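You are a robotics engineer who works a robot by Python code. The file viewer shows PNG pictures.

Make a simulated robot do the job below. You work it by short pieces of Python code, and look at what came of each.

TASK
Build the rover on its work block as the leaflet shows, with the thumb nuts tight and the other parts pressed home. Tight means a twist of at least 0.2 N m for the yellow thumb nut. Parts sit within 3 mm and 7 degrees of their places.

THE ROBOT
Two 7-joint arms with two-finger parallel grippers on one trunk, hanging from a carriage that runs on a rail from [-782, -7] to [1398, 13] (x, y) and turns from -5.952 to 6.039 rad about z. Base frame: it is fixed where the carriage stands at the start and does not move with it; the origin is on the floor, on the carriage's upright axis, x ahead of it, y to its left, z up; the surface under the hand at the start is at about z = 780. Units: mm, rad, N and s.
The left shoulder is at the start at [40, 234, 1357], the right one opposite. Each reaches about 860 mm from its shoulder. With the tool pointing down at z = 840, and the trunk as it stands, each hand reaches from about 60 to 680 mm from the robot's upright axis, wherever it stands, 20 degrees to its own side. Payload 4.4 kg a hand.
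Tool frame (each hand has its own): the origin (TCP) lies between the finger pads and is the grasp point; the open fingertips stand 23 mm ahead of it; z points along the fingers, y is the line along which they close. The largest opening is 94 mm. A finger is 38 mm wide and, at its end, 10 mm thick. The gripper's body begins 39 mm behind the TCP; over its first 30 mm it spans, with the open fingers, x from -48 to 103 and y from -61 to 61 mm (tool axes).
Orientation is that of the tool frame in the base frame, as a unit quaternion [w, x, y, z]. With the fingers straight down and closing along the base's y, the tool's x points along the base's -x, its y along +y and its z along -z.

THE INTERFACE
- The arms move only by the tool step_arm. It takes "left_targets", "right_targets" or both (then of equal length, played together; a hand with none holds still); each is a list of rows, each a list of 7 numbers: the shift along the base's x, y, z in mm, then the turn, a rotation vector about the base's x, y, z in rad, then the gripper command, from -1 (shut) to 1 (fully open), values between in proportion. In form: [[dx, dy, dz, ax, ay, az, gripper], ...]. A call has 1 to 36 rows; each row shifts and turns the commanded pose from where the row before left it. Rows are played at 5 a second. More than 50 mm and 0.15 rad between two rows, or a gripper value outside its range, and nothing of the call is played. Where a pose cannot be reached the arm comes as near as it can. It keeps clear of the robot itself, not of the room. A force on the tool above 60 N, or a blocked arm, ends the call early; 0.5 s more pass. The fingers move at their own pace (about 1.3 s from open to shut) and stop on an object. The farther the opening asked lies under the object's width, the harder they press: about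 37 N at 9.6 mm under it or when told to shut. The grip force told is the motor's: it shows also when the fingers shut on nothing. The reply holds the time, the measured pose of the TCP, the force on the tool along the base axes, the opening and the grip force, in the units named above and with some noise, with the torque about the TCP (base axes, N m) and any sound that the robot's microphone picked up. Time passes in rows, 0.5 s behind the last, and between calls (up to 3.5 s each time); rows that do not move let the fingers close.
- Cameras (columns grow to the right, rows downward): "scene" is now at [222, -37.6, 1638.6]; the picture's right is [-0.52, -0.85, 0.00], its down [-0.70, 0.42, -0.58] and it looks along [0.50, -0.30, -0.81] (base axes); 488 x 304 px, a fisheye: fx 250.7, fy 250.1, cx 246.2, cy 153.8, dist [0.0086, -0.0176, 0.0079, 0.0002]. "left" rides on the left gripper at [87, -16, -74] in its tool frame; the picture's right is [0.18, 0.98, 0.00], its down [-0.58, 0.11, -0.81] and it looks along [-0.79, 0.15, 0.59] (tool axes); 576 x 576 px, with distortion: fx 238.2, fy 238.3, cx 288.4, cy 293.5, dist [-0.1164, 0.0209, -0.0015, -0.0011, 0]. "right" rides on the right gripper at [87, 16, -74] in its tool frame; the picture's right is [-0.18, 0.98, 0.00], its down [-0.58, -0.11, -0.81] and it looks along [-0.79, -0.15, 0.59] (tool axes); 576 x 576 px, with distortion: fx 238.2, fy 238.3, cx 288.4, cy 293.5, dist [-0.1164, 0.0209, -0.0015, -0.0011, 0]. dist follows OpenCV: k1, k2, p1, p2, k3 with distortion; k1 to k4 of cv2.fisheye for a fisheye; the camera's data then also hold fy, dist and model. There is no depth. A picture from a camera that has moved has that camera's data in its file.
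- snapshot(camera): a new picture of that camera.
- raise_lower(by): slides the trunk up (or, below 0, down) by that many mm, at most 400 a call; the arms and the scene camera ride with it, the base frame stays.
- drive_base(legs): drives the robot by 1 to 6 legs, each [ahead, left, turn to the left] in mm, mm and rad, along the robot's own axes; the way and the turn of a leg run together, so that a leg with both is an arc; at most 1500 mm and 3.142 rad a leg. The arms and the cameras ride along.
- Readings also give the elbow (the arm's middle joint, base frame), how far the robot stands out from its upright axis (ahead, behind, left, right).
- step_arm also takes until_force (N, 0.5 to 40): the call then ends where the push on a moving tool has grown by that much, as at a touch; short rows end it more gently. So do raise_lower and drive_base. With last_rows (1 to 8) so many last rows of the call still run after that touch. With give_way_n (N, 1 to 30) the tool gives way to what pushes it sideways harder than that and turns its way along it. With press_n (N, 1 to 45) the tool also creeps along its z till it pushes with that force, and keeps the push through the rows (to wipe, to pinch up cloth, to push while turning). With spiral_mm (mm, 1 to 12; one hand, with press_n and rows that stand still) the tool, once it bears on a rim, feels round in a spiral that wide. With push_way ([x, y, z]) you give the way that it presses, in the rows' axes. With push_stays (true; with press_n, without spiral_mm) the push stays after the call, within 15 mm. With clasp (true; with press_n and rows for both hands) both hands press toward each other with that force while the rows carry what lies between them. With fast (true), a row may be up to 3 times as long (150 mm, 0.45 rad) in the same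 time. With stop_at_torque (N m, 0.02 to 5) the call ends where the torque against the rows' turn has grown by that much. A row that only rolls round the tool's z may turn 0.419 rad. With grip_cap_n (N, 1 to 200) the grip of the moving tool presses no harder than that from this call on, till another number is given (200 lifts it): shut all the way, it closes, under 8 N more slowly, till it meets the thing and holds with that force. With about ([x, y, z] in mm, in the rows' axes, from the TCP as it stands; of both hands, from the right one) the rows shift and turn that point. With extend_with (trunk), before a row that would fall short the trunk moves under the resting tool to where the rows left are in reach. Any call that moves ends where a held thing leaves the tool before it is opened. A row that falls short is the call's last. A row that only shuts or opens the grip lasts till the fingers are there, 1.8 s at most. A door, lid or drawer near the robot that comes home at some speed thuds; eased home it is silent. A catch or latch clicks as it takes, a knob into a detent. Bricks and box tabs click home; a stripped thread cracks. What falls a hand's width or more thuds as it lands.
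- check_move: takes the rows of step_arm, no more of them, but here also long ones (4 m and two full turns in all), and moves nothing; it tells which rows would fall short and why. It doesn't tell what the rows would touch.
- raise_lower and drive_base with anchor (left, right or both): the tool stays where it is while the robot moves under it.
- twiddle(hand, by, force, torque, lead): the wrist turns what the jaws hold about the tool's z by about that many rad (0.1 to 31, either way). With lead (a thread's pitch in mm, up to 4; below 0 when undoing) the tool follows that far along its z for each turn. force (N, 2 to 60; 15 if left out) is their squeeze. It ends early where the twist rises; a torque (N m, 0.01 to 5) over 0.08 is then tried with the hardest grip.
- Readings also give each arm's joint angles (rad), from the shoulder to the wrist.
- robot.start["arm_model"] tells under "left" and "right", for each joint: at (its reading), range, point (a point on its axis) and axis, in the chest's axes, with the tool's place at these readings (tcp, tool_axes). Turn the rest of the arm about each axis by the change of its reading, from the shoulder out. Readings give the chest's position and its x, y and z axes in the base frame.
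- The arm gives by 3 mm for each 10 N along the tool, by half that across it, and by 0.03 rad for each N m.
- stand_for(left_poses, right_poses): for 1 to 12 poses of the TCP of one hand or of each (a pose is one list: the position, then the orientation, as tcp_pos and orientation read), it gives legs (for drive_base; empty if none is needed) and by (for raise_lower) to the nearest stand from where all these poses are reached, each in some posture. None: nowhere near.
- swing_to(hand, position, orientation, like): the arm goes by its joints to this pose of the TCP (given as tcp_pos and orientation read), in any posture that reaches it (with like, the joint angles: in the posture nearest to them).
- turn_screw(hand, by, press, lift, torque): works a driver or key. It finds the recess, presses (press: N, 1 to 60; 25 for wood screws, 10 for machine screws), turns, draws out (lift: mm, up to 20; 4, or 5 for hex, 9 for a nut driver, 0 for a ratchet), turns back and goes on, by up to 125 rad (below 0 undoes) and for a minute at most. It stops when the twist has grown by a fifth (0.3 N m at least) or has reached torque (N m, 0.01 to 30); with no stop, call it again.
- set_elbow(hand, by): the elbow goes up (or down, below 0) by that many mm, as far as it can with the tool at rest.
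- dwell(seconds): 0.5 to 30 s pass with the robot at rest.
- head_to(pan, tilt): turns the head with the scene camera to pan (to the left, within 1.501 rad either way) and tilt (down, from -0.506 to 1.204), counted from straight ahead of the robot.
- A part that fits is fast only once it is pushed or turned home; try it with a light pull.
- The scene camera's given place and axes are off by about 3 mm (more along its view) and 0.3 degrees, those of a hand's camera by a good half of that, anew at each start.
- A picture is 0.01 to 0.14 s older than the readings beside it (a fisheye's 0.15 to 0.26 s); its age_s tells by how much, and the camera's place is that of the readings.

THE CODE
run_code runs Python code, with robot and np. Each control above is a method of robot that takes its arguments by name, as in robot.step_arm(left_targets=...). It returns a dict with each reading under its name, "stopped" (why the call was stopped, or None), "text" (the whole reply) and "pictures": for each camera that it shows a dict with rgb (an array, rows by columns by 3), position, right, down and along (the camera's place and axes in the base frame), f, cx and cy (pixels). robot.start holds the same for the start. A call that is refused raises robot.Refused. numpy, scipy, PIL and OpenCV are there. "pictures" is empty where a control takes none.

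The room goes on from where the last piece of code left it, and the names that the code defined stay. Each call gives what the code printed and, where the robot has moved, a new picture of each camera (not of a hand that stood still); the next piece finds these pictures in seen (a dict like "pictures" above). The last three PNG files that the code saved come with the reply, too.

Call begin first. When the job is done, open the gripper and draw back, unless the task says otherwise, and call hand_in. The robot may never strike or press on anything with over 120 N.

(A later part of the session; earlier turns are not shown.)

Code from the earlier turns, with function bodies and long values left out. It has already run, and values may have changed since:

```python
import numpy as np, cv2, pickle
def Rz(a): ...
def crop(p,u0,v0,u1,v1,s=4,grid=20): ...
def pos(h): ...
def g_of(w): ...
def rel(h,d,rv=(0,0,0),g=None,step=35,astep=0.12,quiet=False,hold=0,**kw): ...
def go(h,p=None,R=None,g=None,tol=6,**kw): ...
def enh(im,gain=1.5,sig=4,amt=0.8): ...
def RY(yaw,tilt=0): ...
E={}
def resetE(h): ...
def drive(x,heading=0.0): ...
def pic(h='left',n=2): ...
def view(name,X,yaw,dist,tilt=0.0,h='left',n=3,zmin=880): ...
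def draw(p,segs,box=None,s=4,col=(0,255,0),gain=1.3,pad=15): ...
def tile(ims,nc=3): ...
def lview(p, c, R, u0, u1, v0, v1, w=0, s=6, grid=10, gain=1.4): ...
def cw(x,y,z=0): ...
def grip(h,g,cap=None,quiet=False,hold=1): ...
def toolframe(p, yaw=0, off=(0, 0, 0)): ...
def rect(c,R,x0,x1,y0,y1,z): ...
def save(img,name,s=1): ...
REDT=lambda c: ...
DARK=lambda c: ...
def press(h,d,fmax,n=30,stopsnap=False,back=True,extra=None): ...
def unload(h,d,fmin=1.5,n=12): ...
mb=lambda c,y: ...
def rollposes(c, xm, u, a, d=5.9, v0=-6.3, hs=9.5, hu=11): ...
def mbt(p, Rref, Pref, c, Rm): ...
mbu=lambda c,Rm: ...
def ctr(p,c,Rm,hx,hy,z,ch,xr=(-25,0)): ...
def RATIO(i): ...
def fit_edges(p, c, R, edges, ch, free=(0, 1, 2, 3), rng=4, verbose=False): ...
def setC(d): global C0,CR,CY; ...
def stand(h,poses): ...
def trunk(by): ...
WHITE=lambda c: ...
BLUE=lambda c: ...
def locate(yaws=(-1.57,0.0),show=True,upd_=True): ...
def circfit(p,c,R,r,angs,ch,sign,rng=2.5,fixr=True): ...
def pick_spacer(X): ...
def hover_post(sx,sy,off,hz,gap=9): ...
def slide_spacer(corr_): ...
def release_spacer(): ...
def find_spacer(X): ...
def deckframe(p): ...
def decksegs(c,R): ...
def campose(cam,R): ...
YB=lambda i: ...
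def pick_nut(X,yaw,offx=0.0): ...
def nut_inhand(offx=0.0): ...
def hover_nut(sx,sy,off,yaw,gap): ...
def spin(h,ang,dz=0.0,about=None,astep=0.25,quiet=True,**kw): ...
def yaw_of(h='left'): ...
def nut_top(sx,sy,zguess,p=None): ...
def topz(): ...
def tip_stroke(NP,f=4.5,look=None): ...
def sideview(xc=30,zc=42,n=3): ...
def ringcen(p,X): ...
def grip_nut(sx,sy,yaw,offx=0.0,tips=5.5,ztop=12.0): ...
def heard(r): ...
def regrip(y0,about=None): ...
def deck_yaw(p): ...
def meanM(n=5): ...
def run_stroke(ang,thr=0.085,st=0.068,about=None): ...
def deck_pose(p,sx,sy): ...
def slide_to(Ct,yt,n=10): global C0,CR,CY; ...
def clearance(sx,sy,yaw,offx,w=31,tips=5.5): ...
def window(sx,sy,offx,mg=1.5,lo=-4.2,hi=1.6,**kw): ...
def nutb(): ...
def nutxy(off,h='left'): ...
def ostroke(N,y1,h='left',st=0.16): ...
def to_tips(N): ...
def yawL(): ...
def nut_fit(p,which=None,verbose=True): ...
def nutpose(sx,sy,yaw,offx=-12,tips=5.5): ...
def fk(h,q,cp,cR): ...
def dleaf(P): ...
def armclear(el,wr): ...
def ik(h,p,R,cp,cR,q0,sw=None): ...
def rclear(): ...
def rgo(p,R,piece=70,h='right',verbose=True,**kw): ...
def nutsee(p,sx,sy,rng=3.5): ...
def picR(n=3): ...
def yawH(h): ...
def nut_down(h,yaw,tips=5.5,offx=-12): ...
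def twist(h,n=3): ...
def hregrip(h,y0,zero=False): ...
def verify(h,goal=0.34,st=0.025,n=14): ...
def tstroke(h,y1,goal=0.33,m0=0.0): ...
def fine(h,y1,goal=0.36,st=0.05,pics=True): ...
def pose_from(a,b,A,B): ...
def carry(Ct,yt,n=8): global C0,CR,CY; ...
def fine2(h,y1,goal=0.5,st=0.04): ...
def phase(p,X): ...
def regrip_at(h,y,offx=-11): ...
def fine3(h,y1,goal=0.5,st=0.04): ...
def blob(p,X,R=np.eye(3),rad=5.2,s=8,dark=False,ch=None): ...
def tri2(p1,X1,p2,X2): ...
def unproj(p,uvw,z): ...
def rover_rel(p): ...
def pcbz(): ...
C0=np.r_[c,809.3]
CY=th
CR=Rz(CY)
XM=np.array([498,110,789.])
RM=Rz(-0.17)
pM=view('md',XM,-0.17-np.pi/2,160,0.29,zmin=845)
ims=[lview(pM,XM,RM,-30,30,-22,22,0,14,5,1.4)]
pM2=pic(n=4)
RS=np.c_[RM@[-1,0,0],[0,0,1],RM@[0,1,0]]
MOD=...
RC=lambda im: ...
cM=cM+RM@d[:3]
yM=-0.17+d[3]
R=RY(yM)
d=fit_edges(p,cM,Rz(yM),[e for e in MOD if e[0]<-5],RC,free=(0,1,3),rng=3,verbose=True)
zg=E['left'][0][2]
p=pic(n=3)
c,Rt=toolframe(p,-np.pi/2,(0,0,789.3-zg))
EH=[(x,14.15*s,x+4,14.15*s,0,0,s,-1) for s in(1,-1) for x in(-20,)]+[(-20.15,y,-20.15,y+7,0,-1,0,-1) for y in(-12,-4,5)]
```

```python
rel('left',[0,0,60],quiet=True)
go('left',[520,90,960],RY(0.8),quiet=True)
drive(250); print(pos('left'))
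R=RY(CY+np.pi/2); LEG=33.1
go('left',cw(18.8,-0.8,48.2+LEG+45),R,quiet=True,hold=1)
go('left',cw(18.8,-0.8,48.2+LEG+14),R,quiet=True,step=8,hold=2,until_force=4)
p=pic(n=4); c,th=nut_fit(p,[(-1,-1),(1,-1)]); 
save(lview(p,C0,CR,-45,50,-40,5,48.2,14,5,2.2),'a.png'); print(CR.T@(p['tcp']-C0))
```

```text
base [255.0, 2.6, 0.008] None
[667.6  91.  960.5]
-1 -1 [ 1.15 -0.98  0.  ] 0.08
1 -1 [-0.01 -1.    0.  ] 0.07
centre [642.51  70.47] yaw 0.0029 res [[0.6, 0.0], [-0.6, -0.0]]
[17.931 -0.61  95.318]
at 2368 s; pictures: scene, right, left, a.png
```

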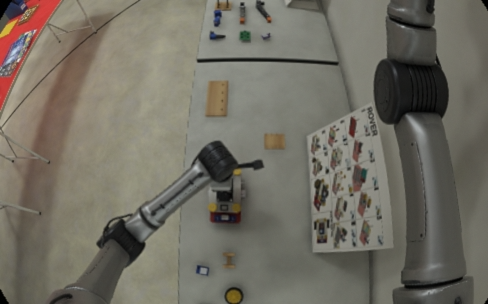

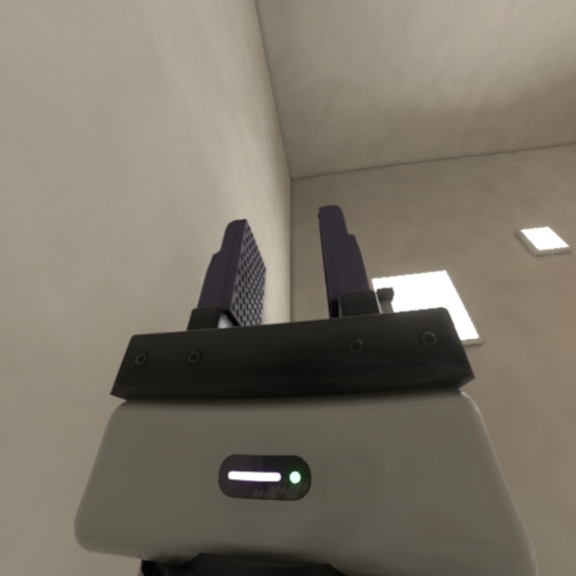

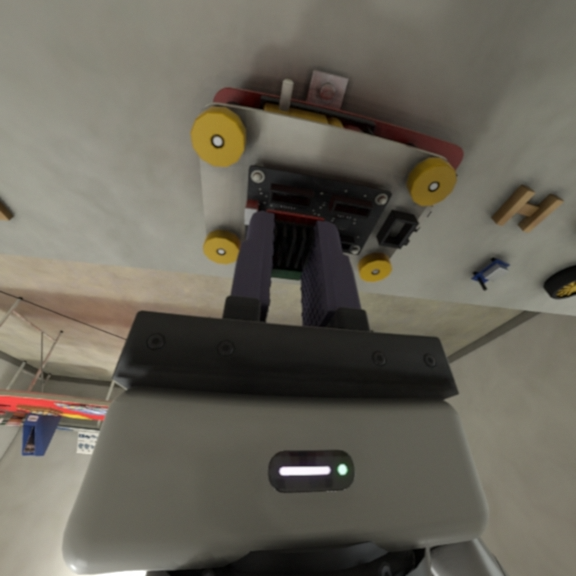

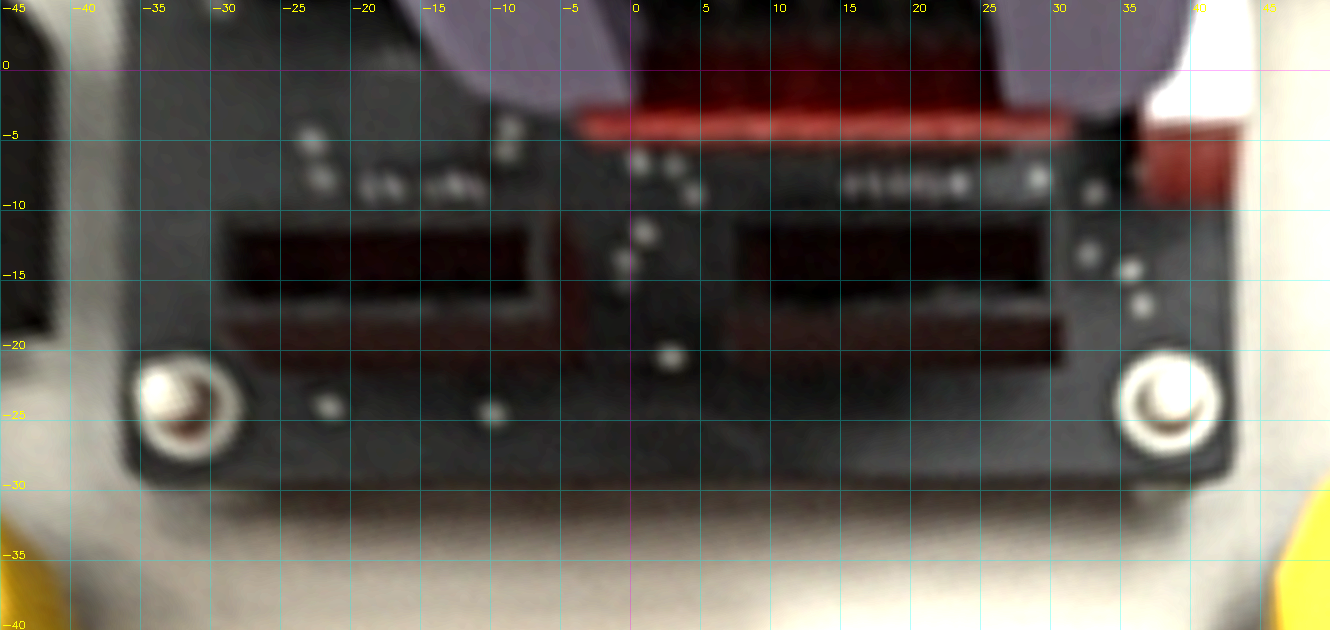

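```python
rel('left',CR@[0.7,-0.4,0],quiet=True)
rel('left',[0,0,-11.5],step=3,until_force=3,quiet=True,hold=2)
def legz(): return pos('left')[2]-LEG-C0[2]-48.2
print('legs over rim',legz())
sn=press('left',[0,0,-0.7],4,n=18,extra=3); print('legs over rim',legz())
p=pic(n=3); save(enh(crop(p,220,150,400,300,s=6),2.0),'a.png')
```

```text
legs over rim 2.0000000000000426
892.7:-0.1(1) | 892.6:-0.9(0) | 890.8:1.3(1) | 890.6:2.5(1) | 890.4:2.0(0) | 889.2:-0.2(0) | 889.5:0.1(1) | 887.5:0.1(2) | 885.9:0.6(1) | 885.8:0.4(0) | 884.8:0.2(1) | 884.4:0.0(3) heard: snap | 884.4:3.3(2)
t=2380 pos [661.7, 70.6, 884.4] F [-0.5, 2.3, 3.3] M [0.11, 0.08, 0.01] w 19.4 gf 21.4
legs over rim -6.200000000000003
at 2380 s; pictures: scene, left, a.png
```

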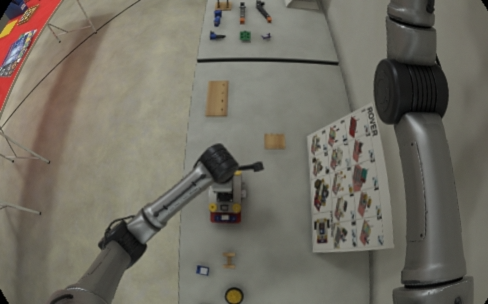

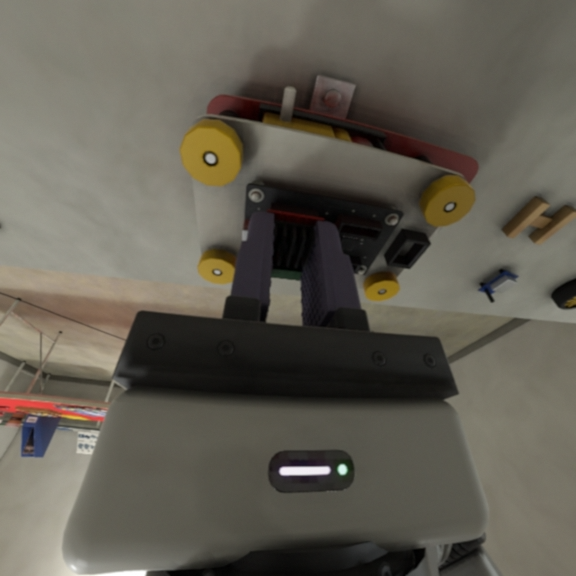

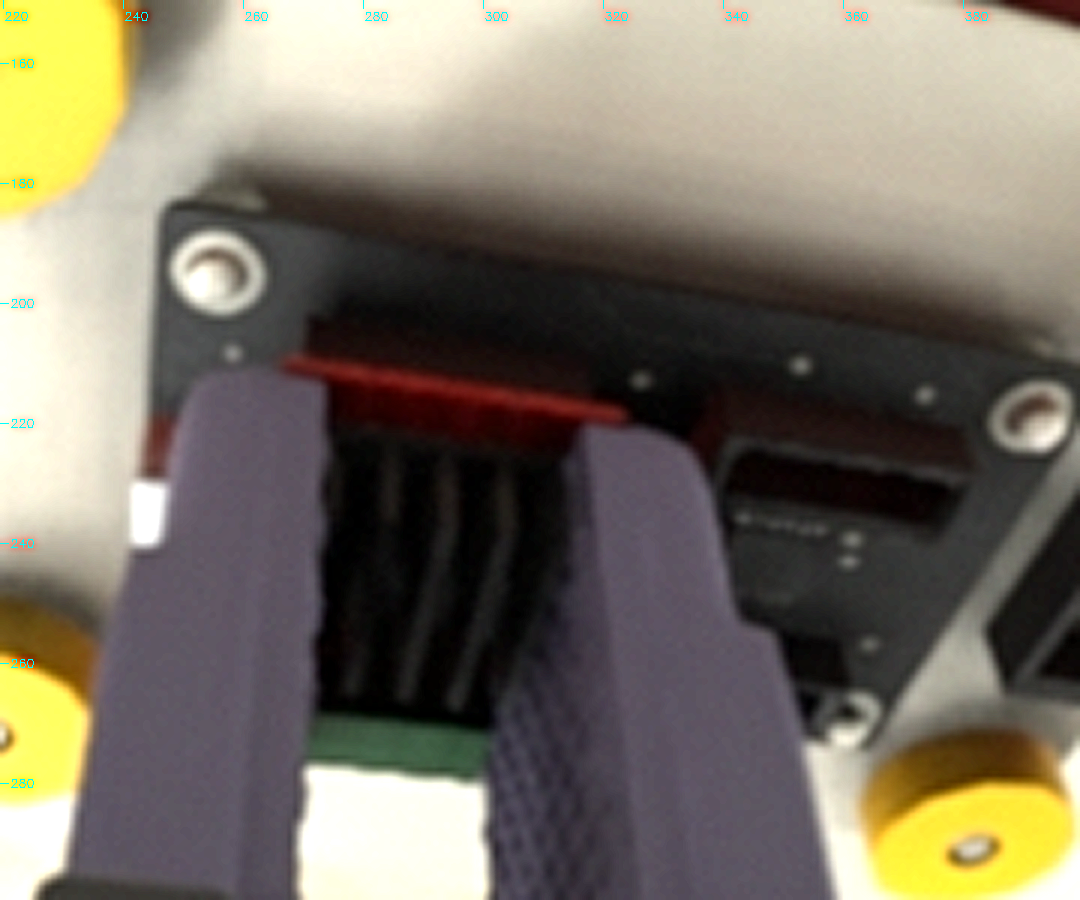

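```python
press('left',[0,0,-0.7],8,n=5); print(legz()); unload('left',[0,0,1],fmin=1.0)
grip('left',g_of(27),quiet=True,hold=2); rel('left',[0,0,25],step=6,quiet=True); rel('left',[0,0,70],quiet=True)
go('left',[640,130,990],RY(0.0),quiet=True); go('left',[640,130,990],RY(-1.6),quiet=True,g=1)
drive(0); print(pos('left'))
XR=np.array([380,143,789.3]); RR=Rz(-0.14)
pR=view('ra',XR,-0.14-np.pi/2,160,0.29,zmin=845)
ims=[lview(pR,XR,RR,-30,30,-30,30,0,14,5,1.4)]
R=RY(-0.14-np.pi/2,-0.75); pt=campose(XR+RR@[0,150,82],R); print(pt)
go('left',pt+[0,0,40],RY(-0.14-np.pi/2,-0.4),quiet=True); go('left',pt,R,quiet=True,hold=2,until_force=4); pR2=pic(n=4)
ims.append(lview(pR2,XR+RR@[0,20,-9.3],np.c_[RR@[-1,0,0],[0,0,1],RR@[0,1,0]],-30,30,-8,52,0,14,5,1.4))
save(tile(ims,2),'a.png')
```

```text
884.4:4.8(4) | 884.4:7.9(3) | 884.4:7.8(4) | 884.4:10.2(5)
t=2382 pos [661.8, 70.5, 884.4] F [-3.2, 3.4, 10.2] M [0.06, 0.14, -0.01] w 19.4 gf 21.0
-6.200000000000003
t=2384 pos [661.7, 70.4, 884.4] F [0.6, 2.3, 0.2] M [0.05, 0.03, -0.03] w 19.4 gf 21.2
base [-1.1, -2.1, 0.008] None
[384.5 129.  989.2]
[401.234 177.399 876.177]
at 2403 s; pictures: scene, right, left, a.png
```

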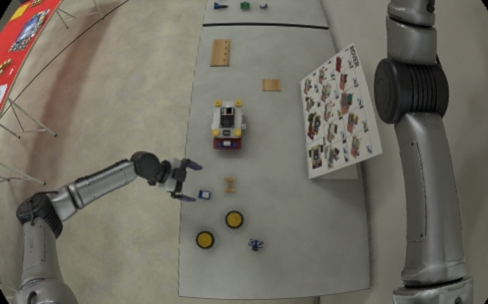

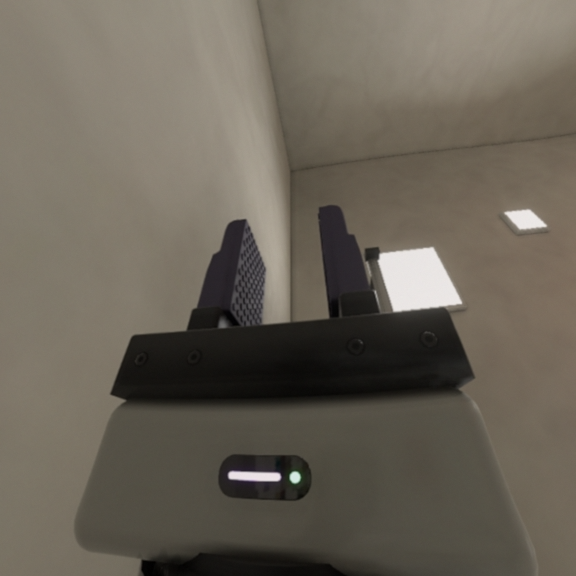

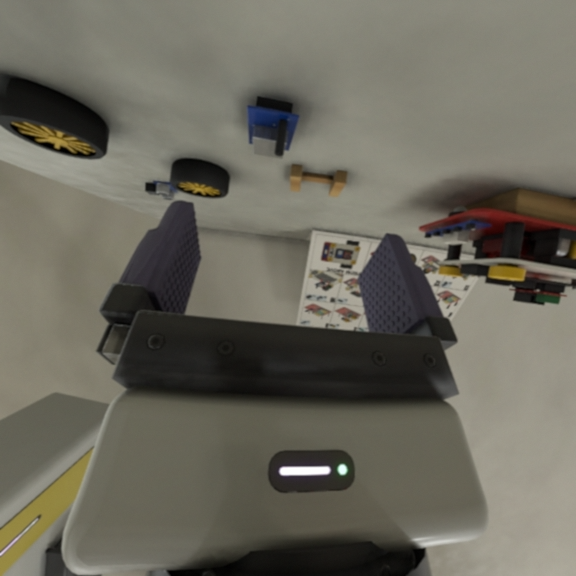

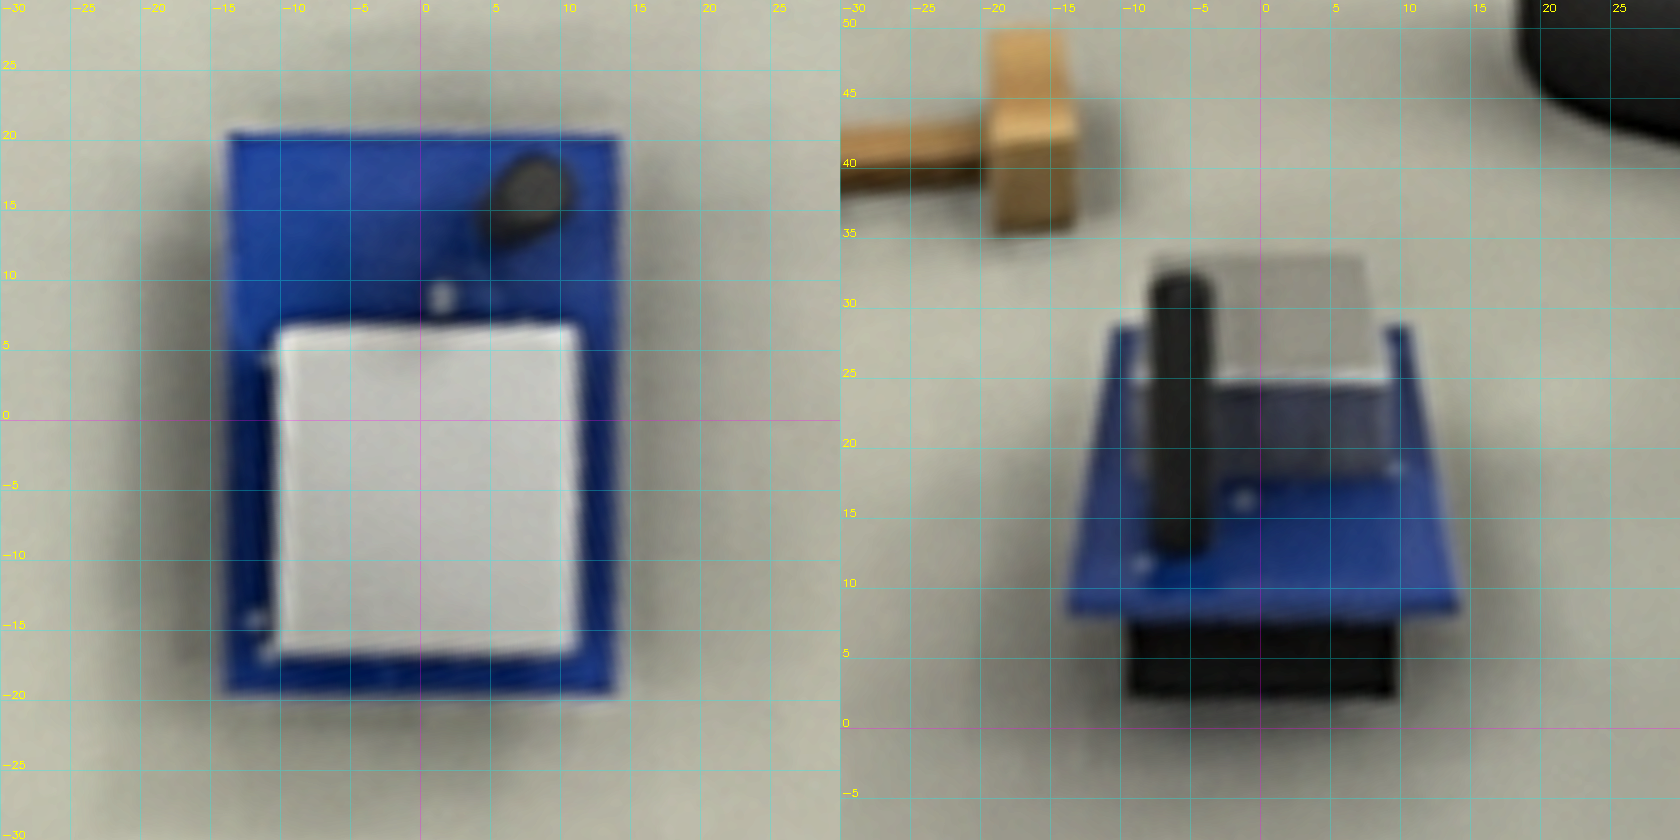

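```python
BC=lambda im:(im[...,2].astype(float)-im[...,0])/(im.sum(-1)+30.)*300
yR=-0.14+np.pi/2; cR_=XR+RR@[0.1,0.4,0]
d=fit_edges(pR,cR_,Rz(yR),[e for e in MOD if not(e[5]==1)]+[(20.15,y,20.15,y+7,0,1,0,-1) for y in(-4,5)],BC,free=(0,1,3),rng=3,verbose=True); cR_=cR_+Rz(yR)@d[:3]; yR+=d[3]; print(cR_,yR)
go('left',[390,170,940],RY(-1.2,-0.1),quiet=True,g=g_of(27))
R=RY(yR)
go('left',np.r_[cR_[:2],920],RY(0),quiet=True)
go('left',np.r_[cR_[:2],900],R,quiet=True,hold=1)
go('left',np.r_[cR_[:2],842],R,quiet=True,step=12,hold=2,until_force=4)
p=pic(n=3); d=fit_edges(p,cR_,Rz(yR),[e for e in MOD if e[0]<-5],BC,free=(0,1),rng=3,verbose=True)
save(draw(p,rect(cR_,Rz(yR),-20.15,20.15,-14.15,14.15,0)+rect(cR_,Rz(yR),-16.5,6,-10.2,10.2,8.3),box=(220,150,360,290),s=7),'a.png')
assert np.linalg.norm(d[:2])<2
go('left',np.r_[(cR_+Rz(yR)@d[:3]*0.6)[:2],813.3],R,step=4,until_force=3,quiet=True,hold=2)
grip('left',-1,cap=22,hold=2); zg=E['left'][0][2]; print(zg,pos('left'))
rel('left',[0,0,30],step=6,quiet=True,hold=1); rel('left',[0,0,50],quiet=True,hold=2)
p=pic(n=3); c,Rt=toolframe(p,-np.pi/2,(0,0,789.3-zg))
save(lview(p,c,Rt,-32,32,-25,25,0,16,5,1.8),'b.png')
```

```text
fit [ 0.3  -0.05  0.  ] yaw 0.0155 res [0.1 0.5 0.5 0.7 0.9 0.7 0.4 0.2 0.  0.2 0.3 0.6 0.4]
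[380.249 143.671 789.3  ] 1.446271241933956
  fit [-0.    0.94  0.  ] yaw 0.0000 res [ 0.5  0.6  0.3  0.2 -0.1 -0.1  0.2]
t=2418 pos [379.0, 144.0, 813.4] F [0.9, 0.0, 0.7] M [0.0, -0.01, -0.01] w 18.9 gf 21.6
813.63 [379.  144.  813.4]
at 2421 s; pictures: scene, left, a.png, b.png
```

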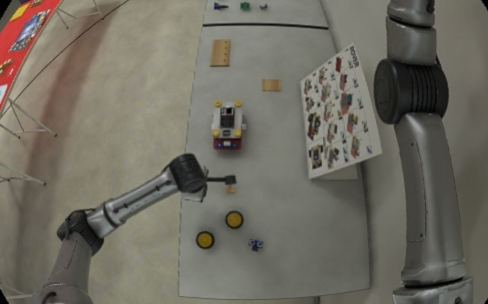

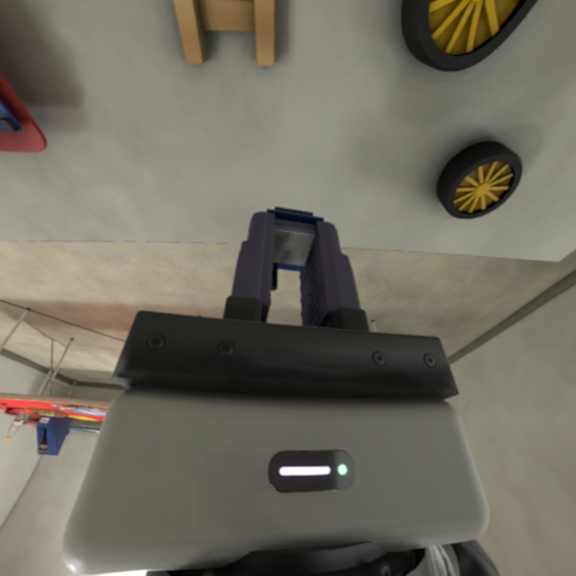

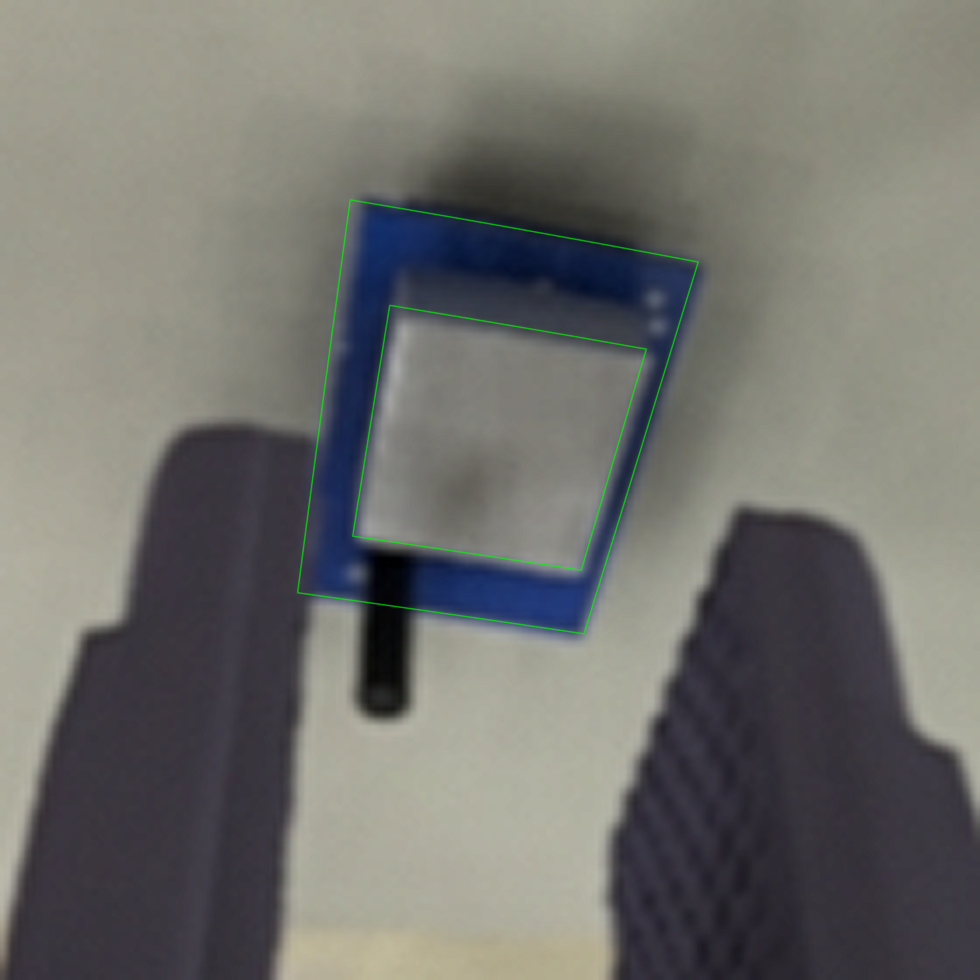

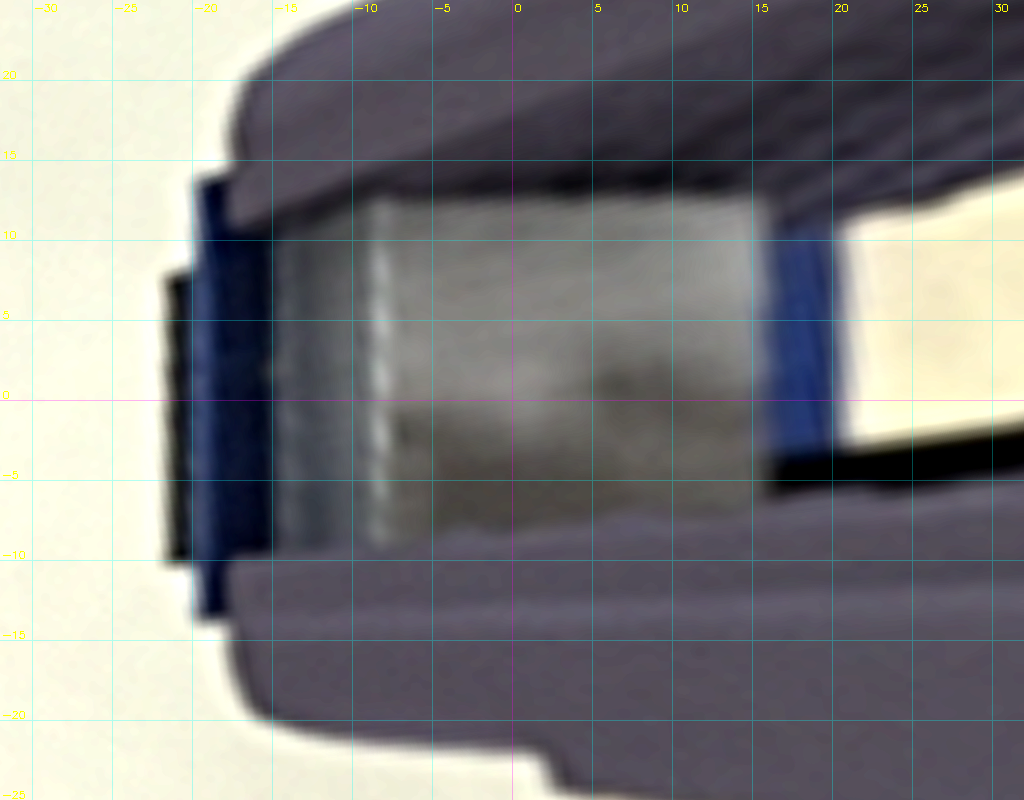

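```python
rel('left',[0,0,60],quiet=True)
go('left',[390,130,970],RY(0.0),quiet=True); go('left',[390,100,970],RY(-1.5),quiet=True)
drive(250); print(pos('left'))
R=RY(CY-np.pi/2); LEG=33.5
go('left',cw(-17.6,0.6,48.2+LEG+45),R,quiet=True,hold=1)
go('left',cw(-17.6,0.6,48.2+LEG+14),R,quiet=True,step=8,hold=2,until_force=4)
p=pic(n=4); c,th=nut_fit(p,[(-1,1),(1,1)]); 
save(lview(p,C0,CR,-45,50,-5,40,48.2,14,5,2.2),'a.png'); print(CR.T@(p['tcp']-C0))
```

```text
base [247.2, 3.9, 0.013] None
[640.4 101.8 970.3]
-1 1 [0.37 0.16 0.  ] 0.09
1 1 [-0.66 -0.37  0.  ] 0.07
centre [641.62  71.36] yaw -0.0014 res [[0.5, -0.0], [-0.5, 0.0]]
[-18.988   1.05   95.472]
at 2434 s; pictures: scene, right, left, a.png
```

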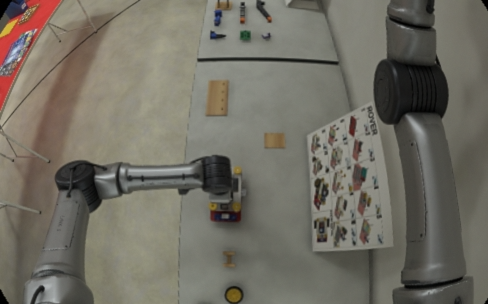

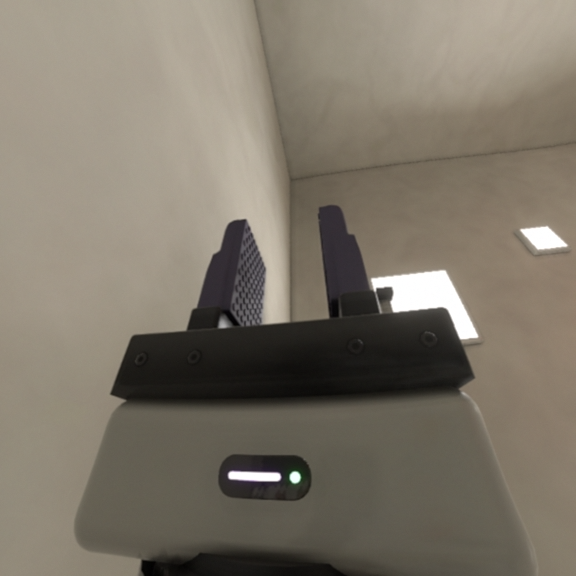

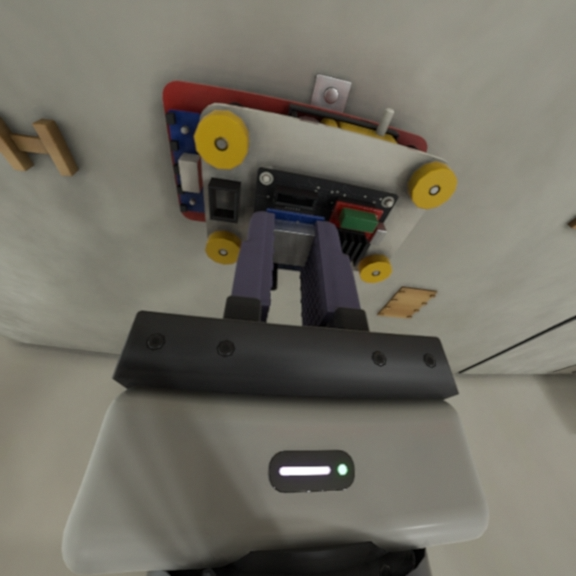

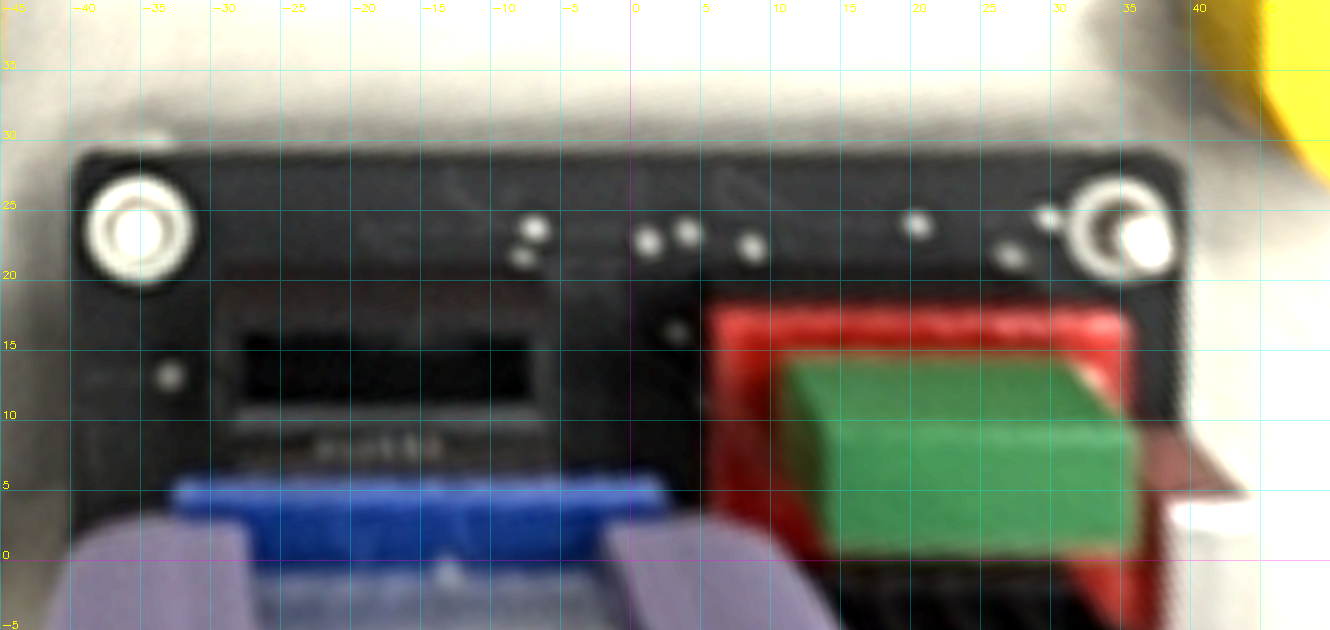

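```python
rel('left',CR@[1.5,-0.5,0],rv=(0,0,-0.003),quiet=True)
rel('left',[0,0,-11.5],step=3,until_force=3,quiet=True,hold=2)
print('legs over rim',legz())
sn=press('left',[0,0,-0.7],4,n=18,extra=3); print('legs over rim',legz())
p=pic(n=3); save(enh(crop(p,220,150,400,300,s=6),2.0),'a.png')
```

```text
legs over rim 3.40000000000002
894.1:-0.4(0) | 893.7:-0.6(0) | 893.6:-0.8(0) | 891.6:0.0(0) | 889.4:0.1(1) | 889.3:0.4(1) | 889.5:0.2(1) | 889.5:0.0(2) | 887.9:0.3(3) | 887.0:1.2(3) | 886.4:0.6(3) | 884.6:0.7(1) | 884.6:3.1(3) heard: snap
t=2445 pos [625.6, 72.4, 884.6] F [-1.5, -2.4, 3.1] M [-0.11, 0.02, -0.01] w 18.9 gf 21.2 | heard: snap
legs over rim -6.399999999999935
at 2445 s; pictures: scene, left, a.png
```

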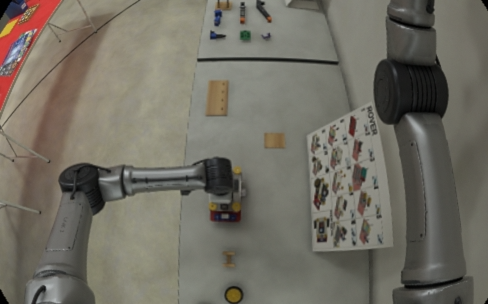

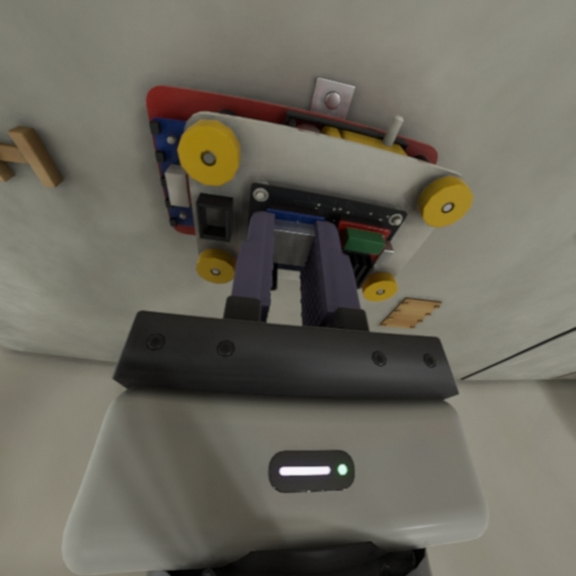

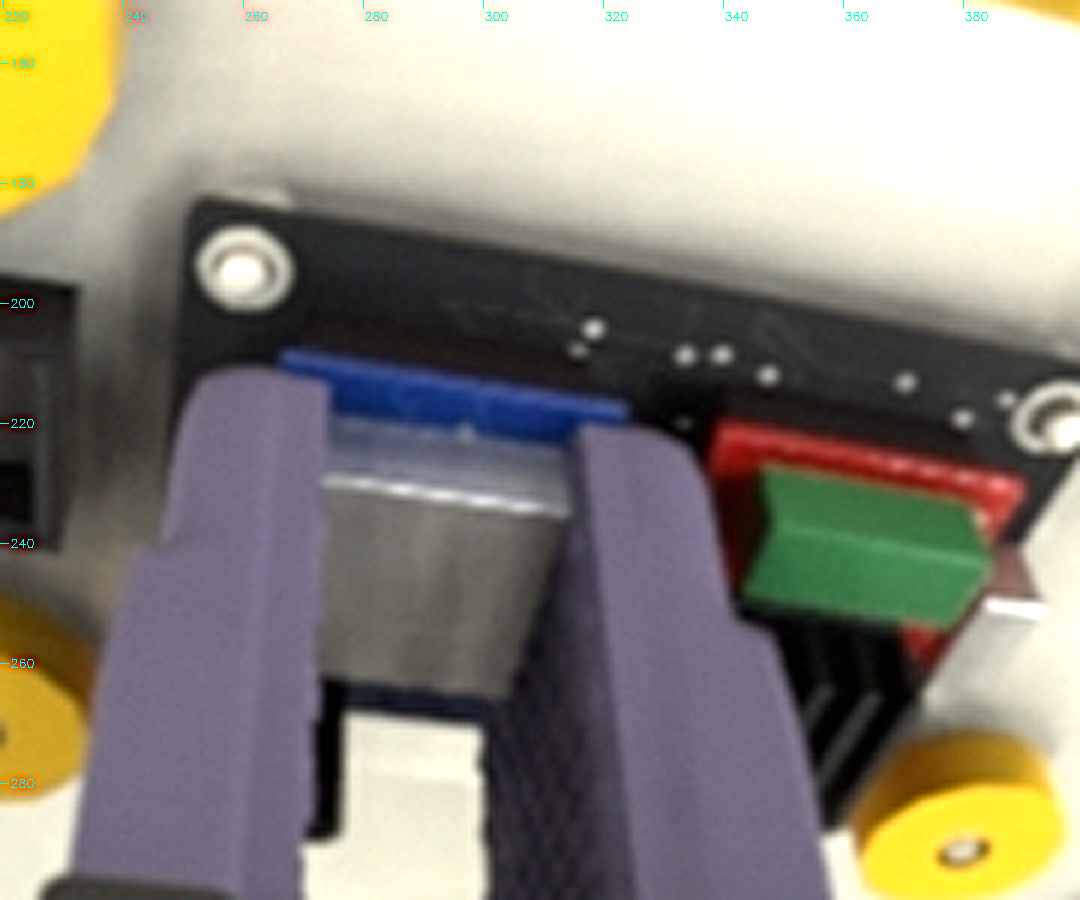

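```python
press('left',[0,0,-0.7],8,n=5); print(legz()); unload('left',[0,0,1],fmin=1.0)
grip('left',g_of(25),quiet=True,hold=2); rel('left',[0,0,30],step=6,quiet=True); rel('left',[0,0,50],quiet=True)
grip('left',1,quiet=True)
pV=view('rv',cw(0,12,35),-1.57,200,0.29)
c,th=nut_fit(pV); C0=np.r_[c,809.3]; CY=th; CR=Rz(CY)
save(lview(pV,C0,CR,-80,80,-55,55,45,8,10,1.5),'a.png')
go('left',[620,20,990],RY(-0.8),quiet=True)
drive(-170); print(pos('left'))
XU=np.array([215,-32,782.]); RU=Rz(-0.22)
pU=view('us',XU,-0.22,165,0.29,zmin=845)
ims=[lview(pU,XU,RU,-30,30,-30,30,0,14,5,1.5),lview(pU,XU,RU,-30,30,-30,30,11,14,5,1.5)]
save(tile(ims,2),'b.png')
```

```text
884.6:2.4(2) | 884.6:5.6(1) | 884.6:8.7(2)
t=2447 pos [625.7, 72.5, 884.6] F [-2.1, -1.3, 8.7] M [-0.12, 0.01, -0.01] w 18.9 gf 21.5
-6.399999999999935
t=2448 pos [625.7, 72.5, 884.7] F [0.3, -1.7, -0.4] M [-0.13, 0.0, -0.02] w 18.9 gf 21.3
-1 -1 [0.32 0.51 0.  ] 0.08
-1 1 [ 0.82 -0.3   0.  ] 0.12
1 -1 [-0.47 -0.18  0.  ] 0.08
1 1 [ 0.13 -0.84  0.  ] 0.08
centre [642.13  71.26] yaw -0.0028 res [[0.3, 0.4], [0.4, -0.4], [-0.5, 0.4], [-0.3, -0.3]]
base [-165.2, -4.8, 0.002] None
[205.1  15.2 990.6]
at 2462 s; pictures: scene, right, left, a.png, b.png
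```

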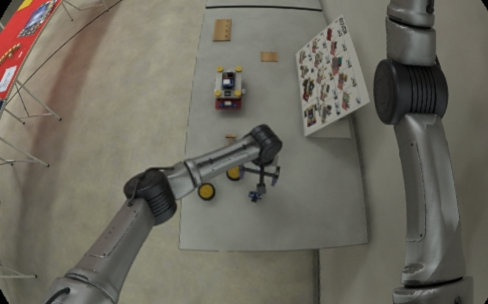

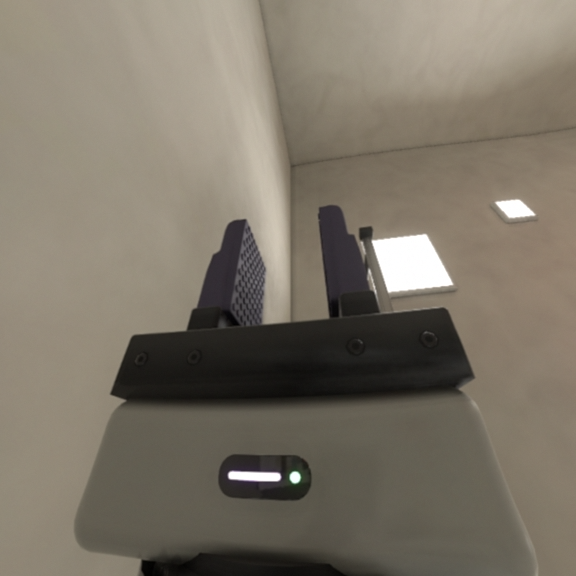

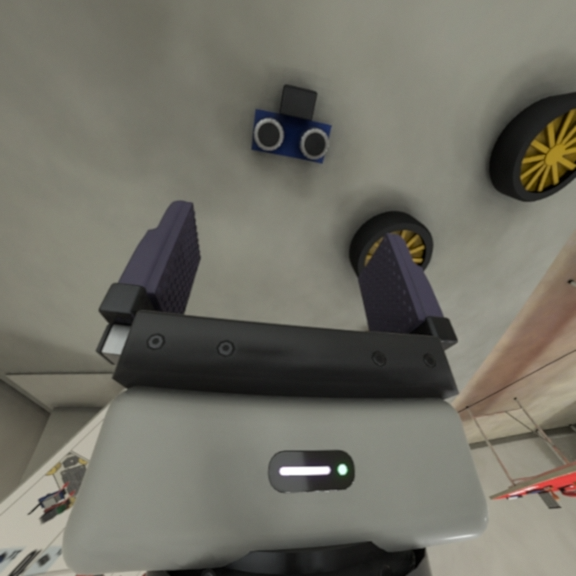

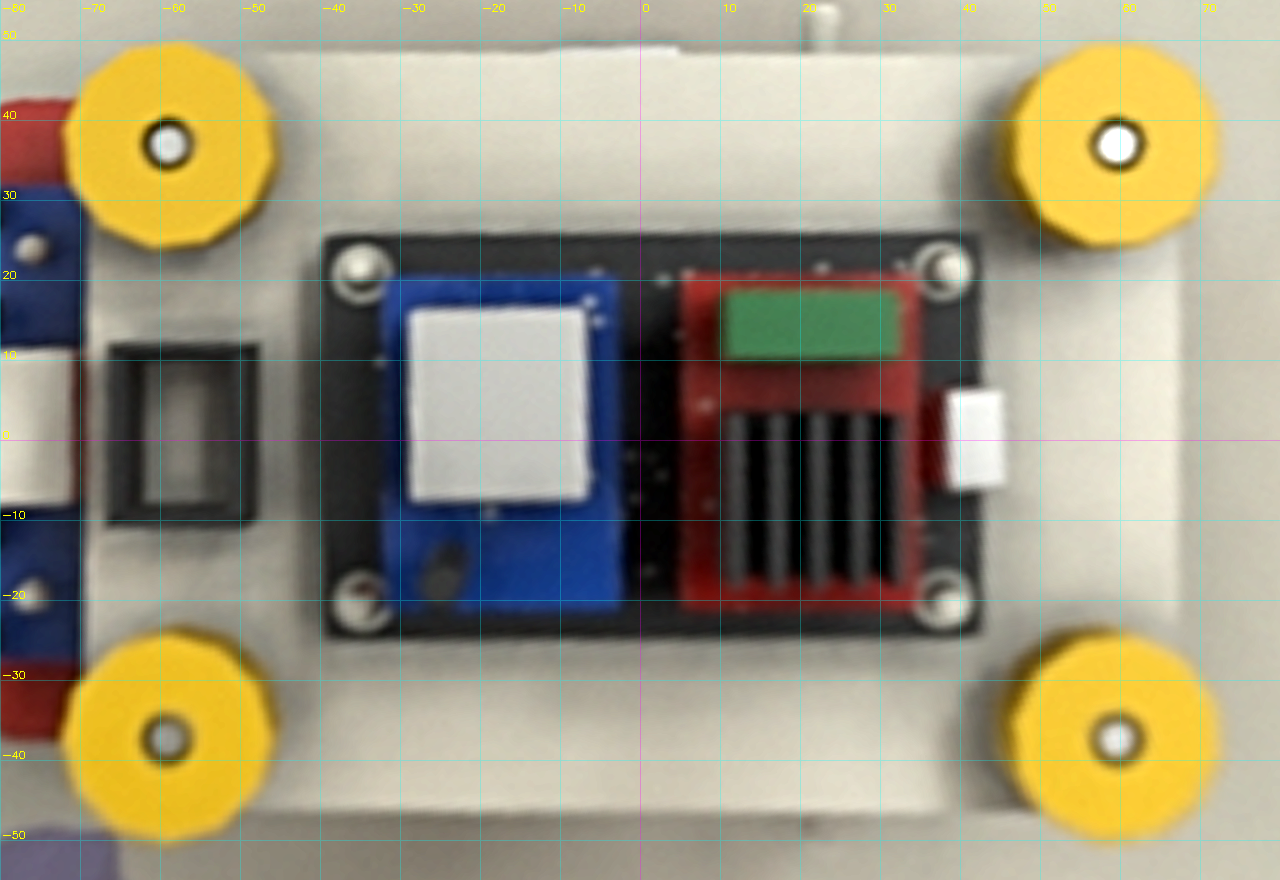

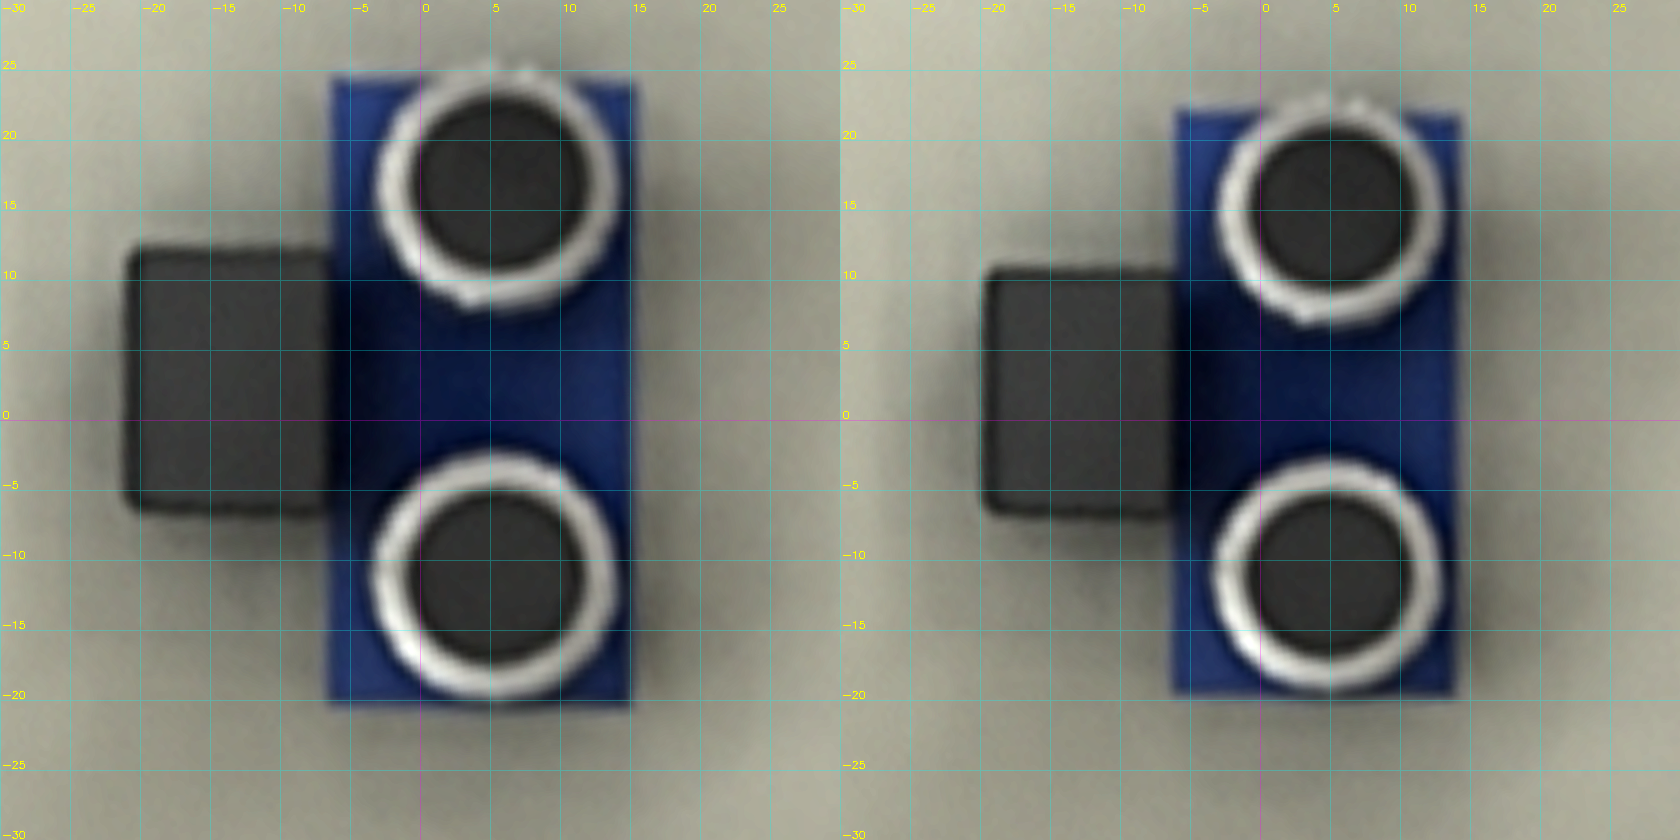

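```python
R=RY(-0.22-np.pi/2,-0.7); pt=campose(XU+RU@[0,140,88],R); print(pt)
go('left',pt+[0,0,50],RY(-0.22-np.pi/2,-0.3),quiet=True); go('left',pt,R,quiet=True,hold=2,until_force=4); pU2=pic(n=4)
RS=np.c_[RU@[-1,0,0],[0,0,1],RU@[0,1,0]]
ims=[lview(pU2,XU+RU@[0,y_,-2],RS,-25,30,-10,35,0,14,5,1.7) for y_ in(24.5,11.2)]
save(tile(ims,2),'a.png')
rel('left',[0,0,50],quiet=True)
```

```text
[236.711  -9.267 869.224]
at 2469 s; pictures: scene, left, a.png
```

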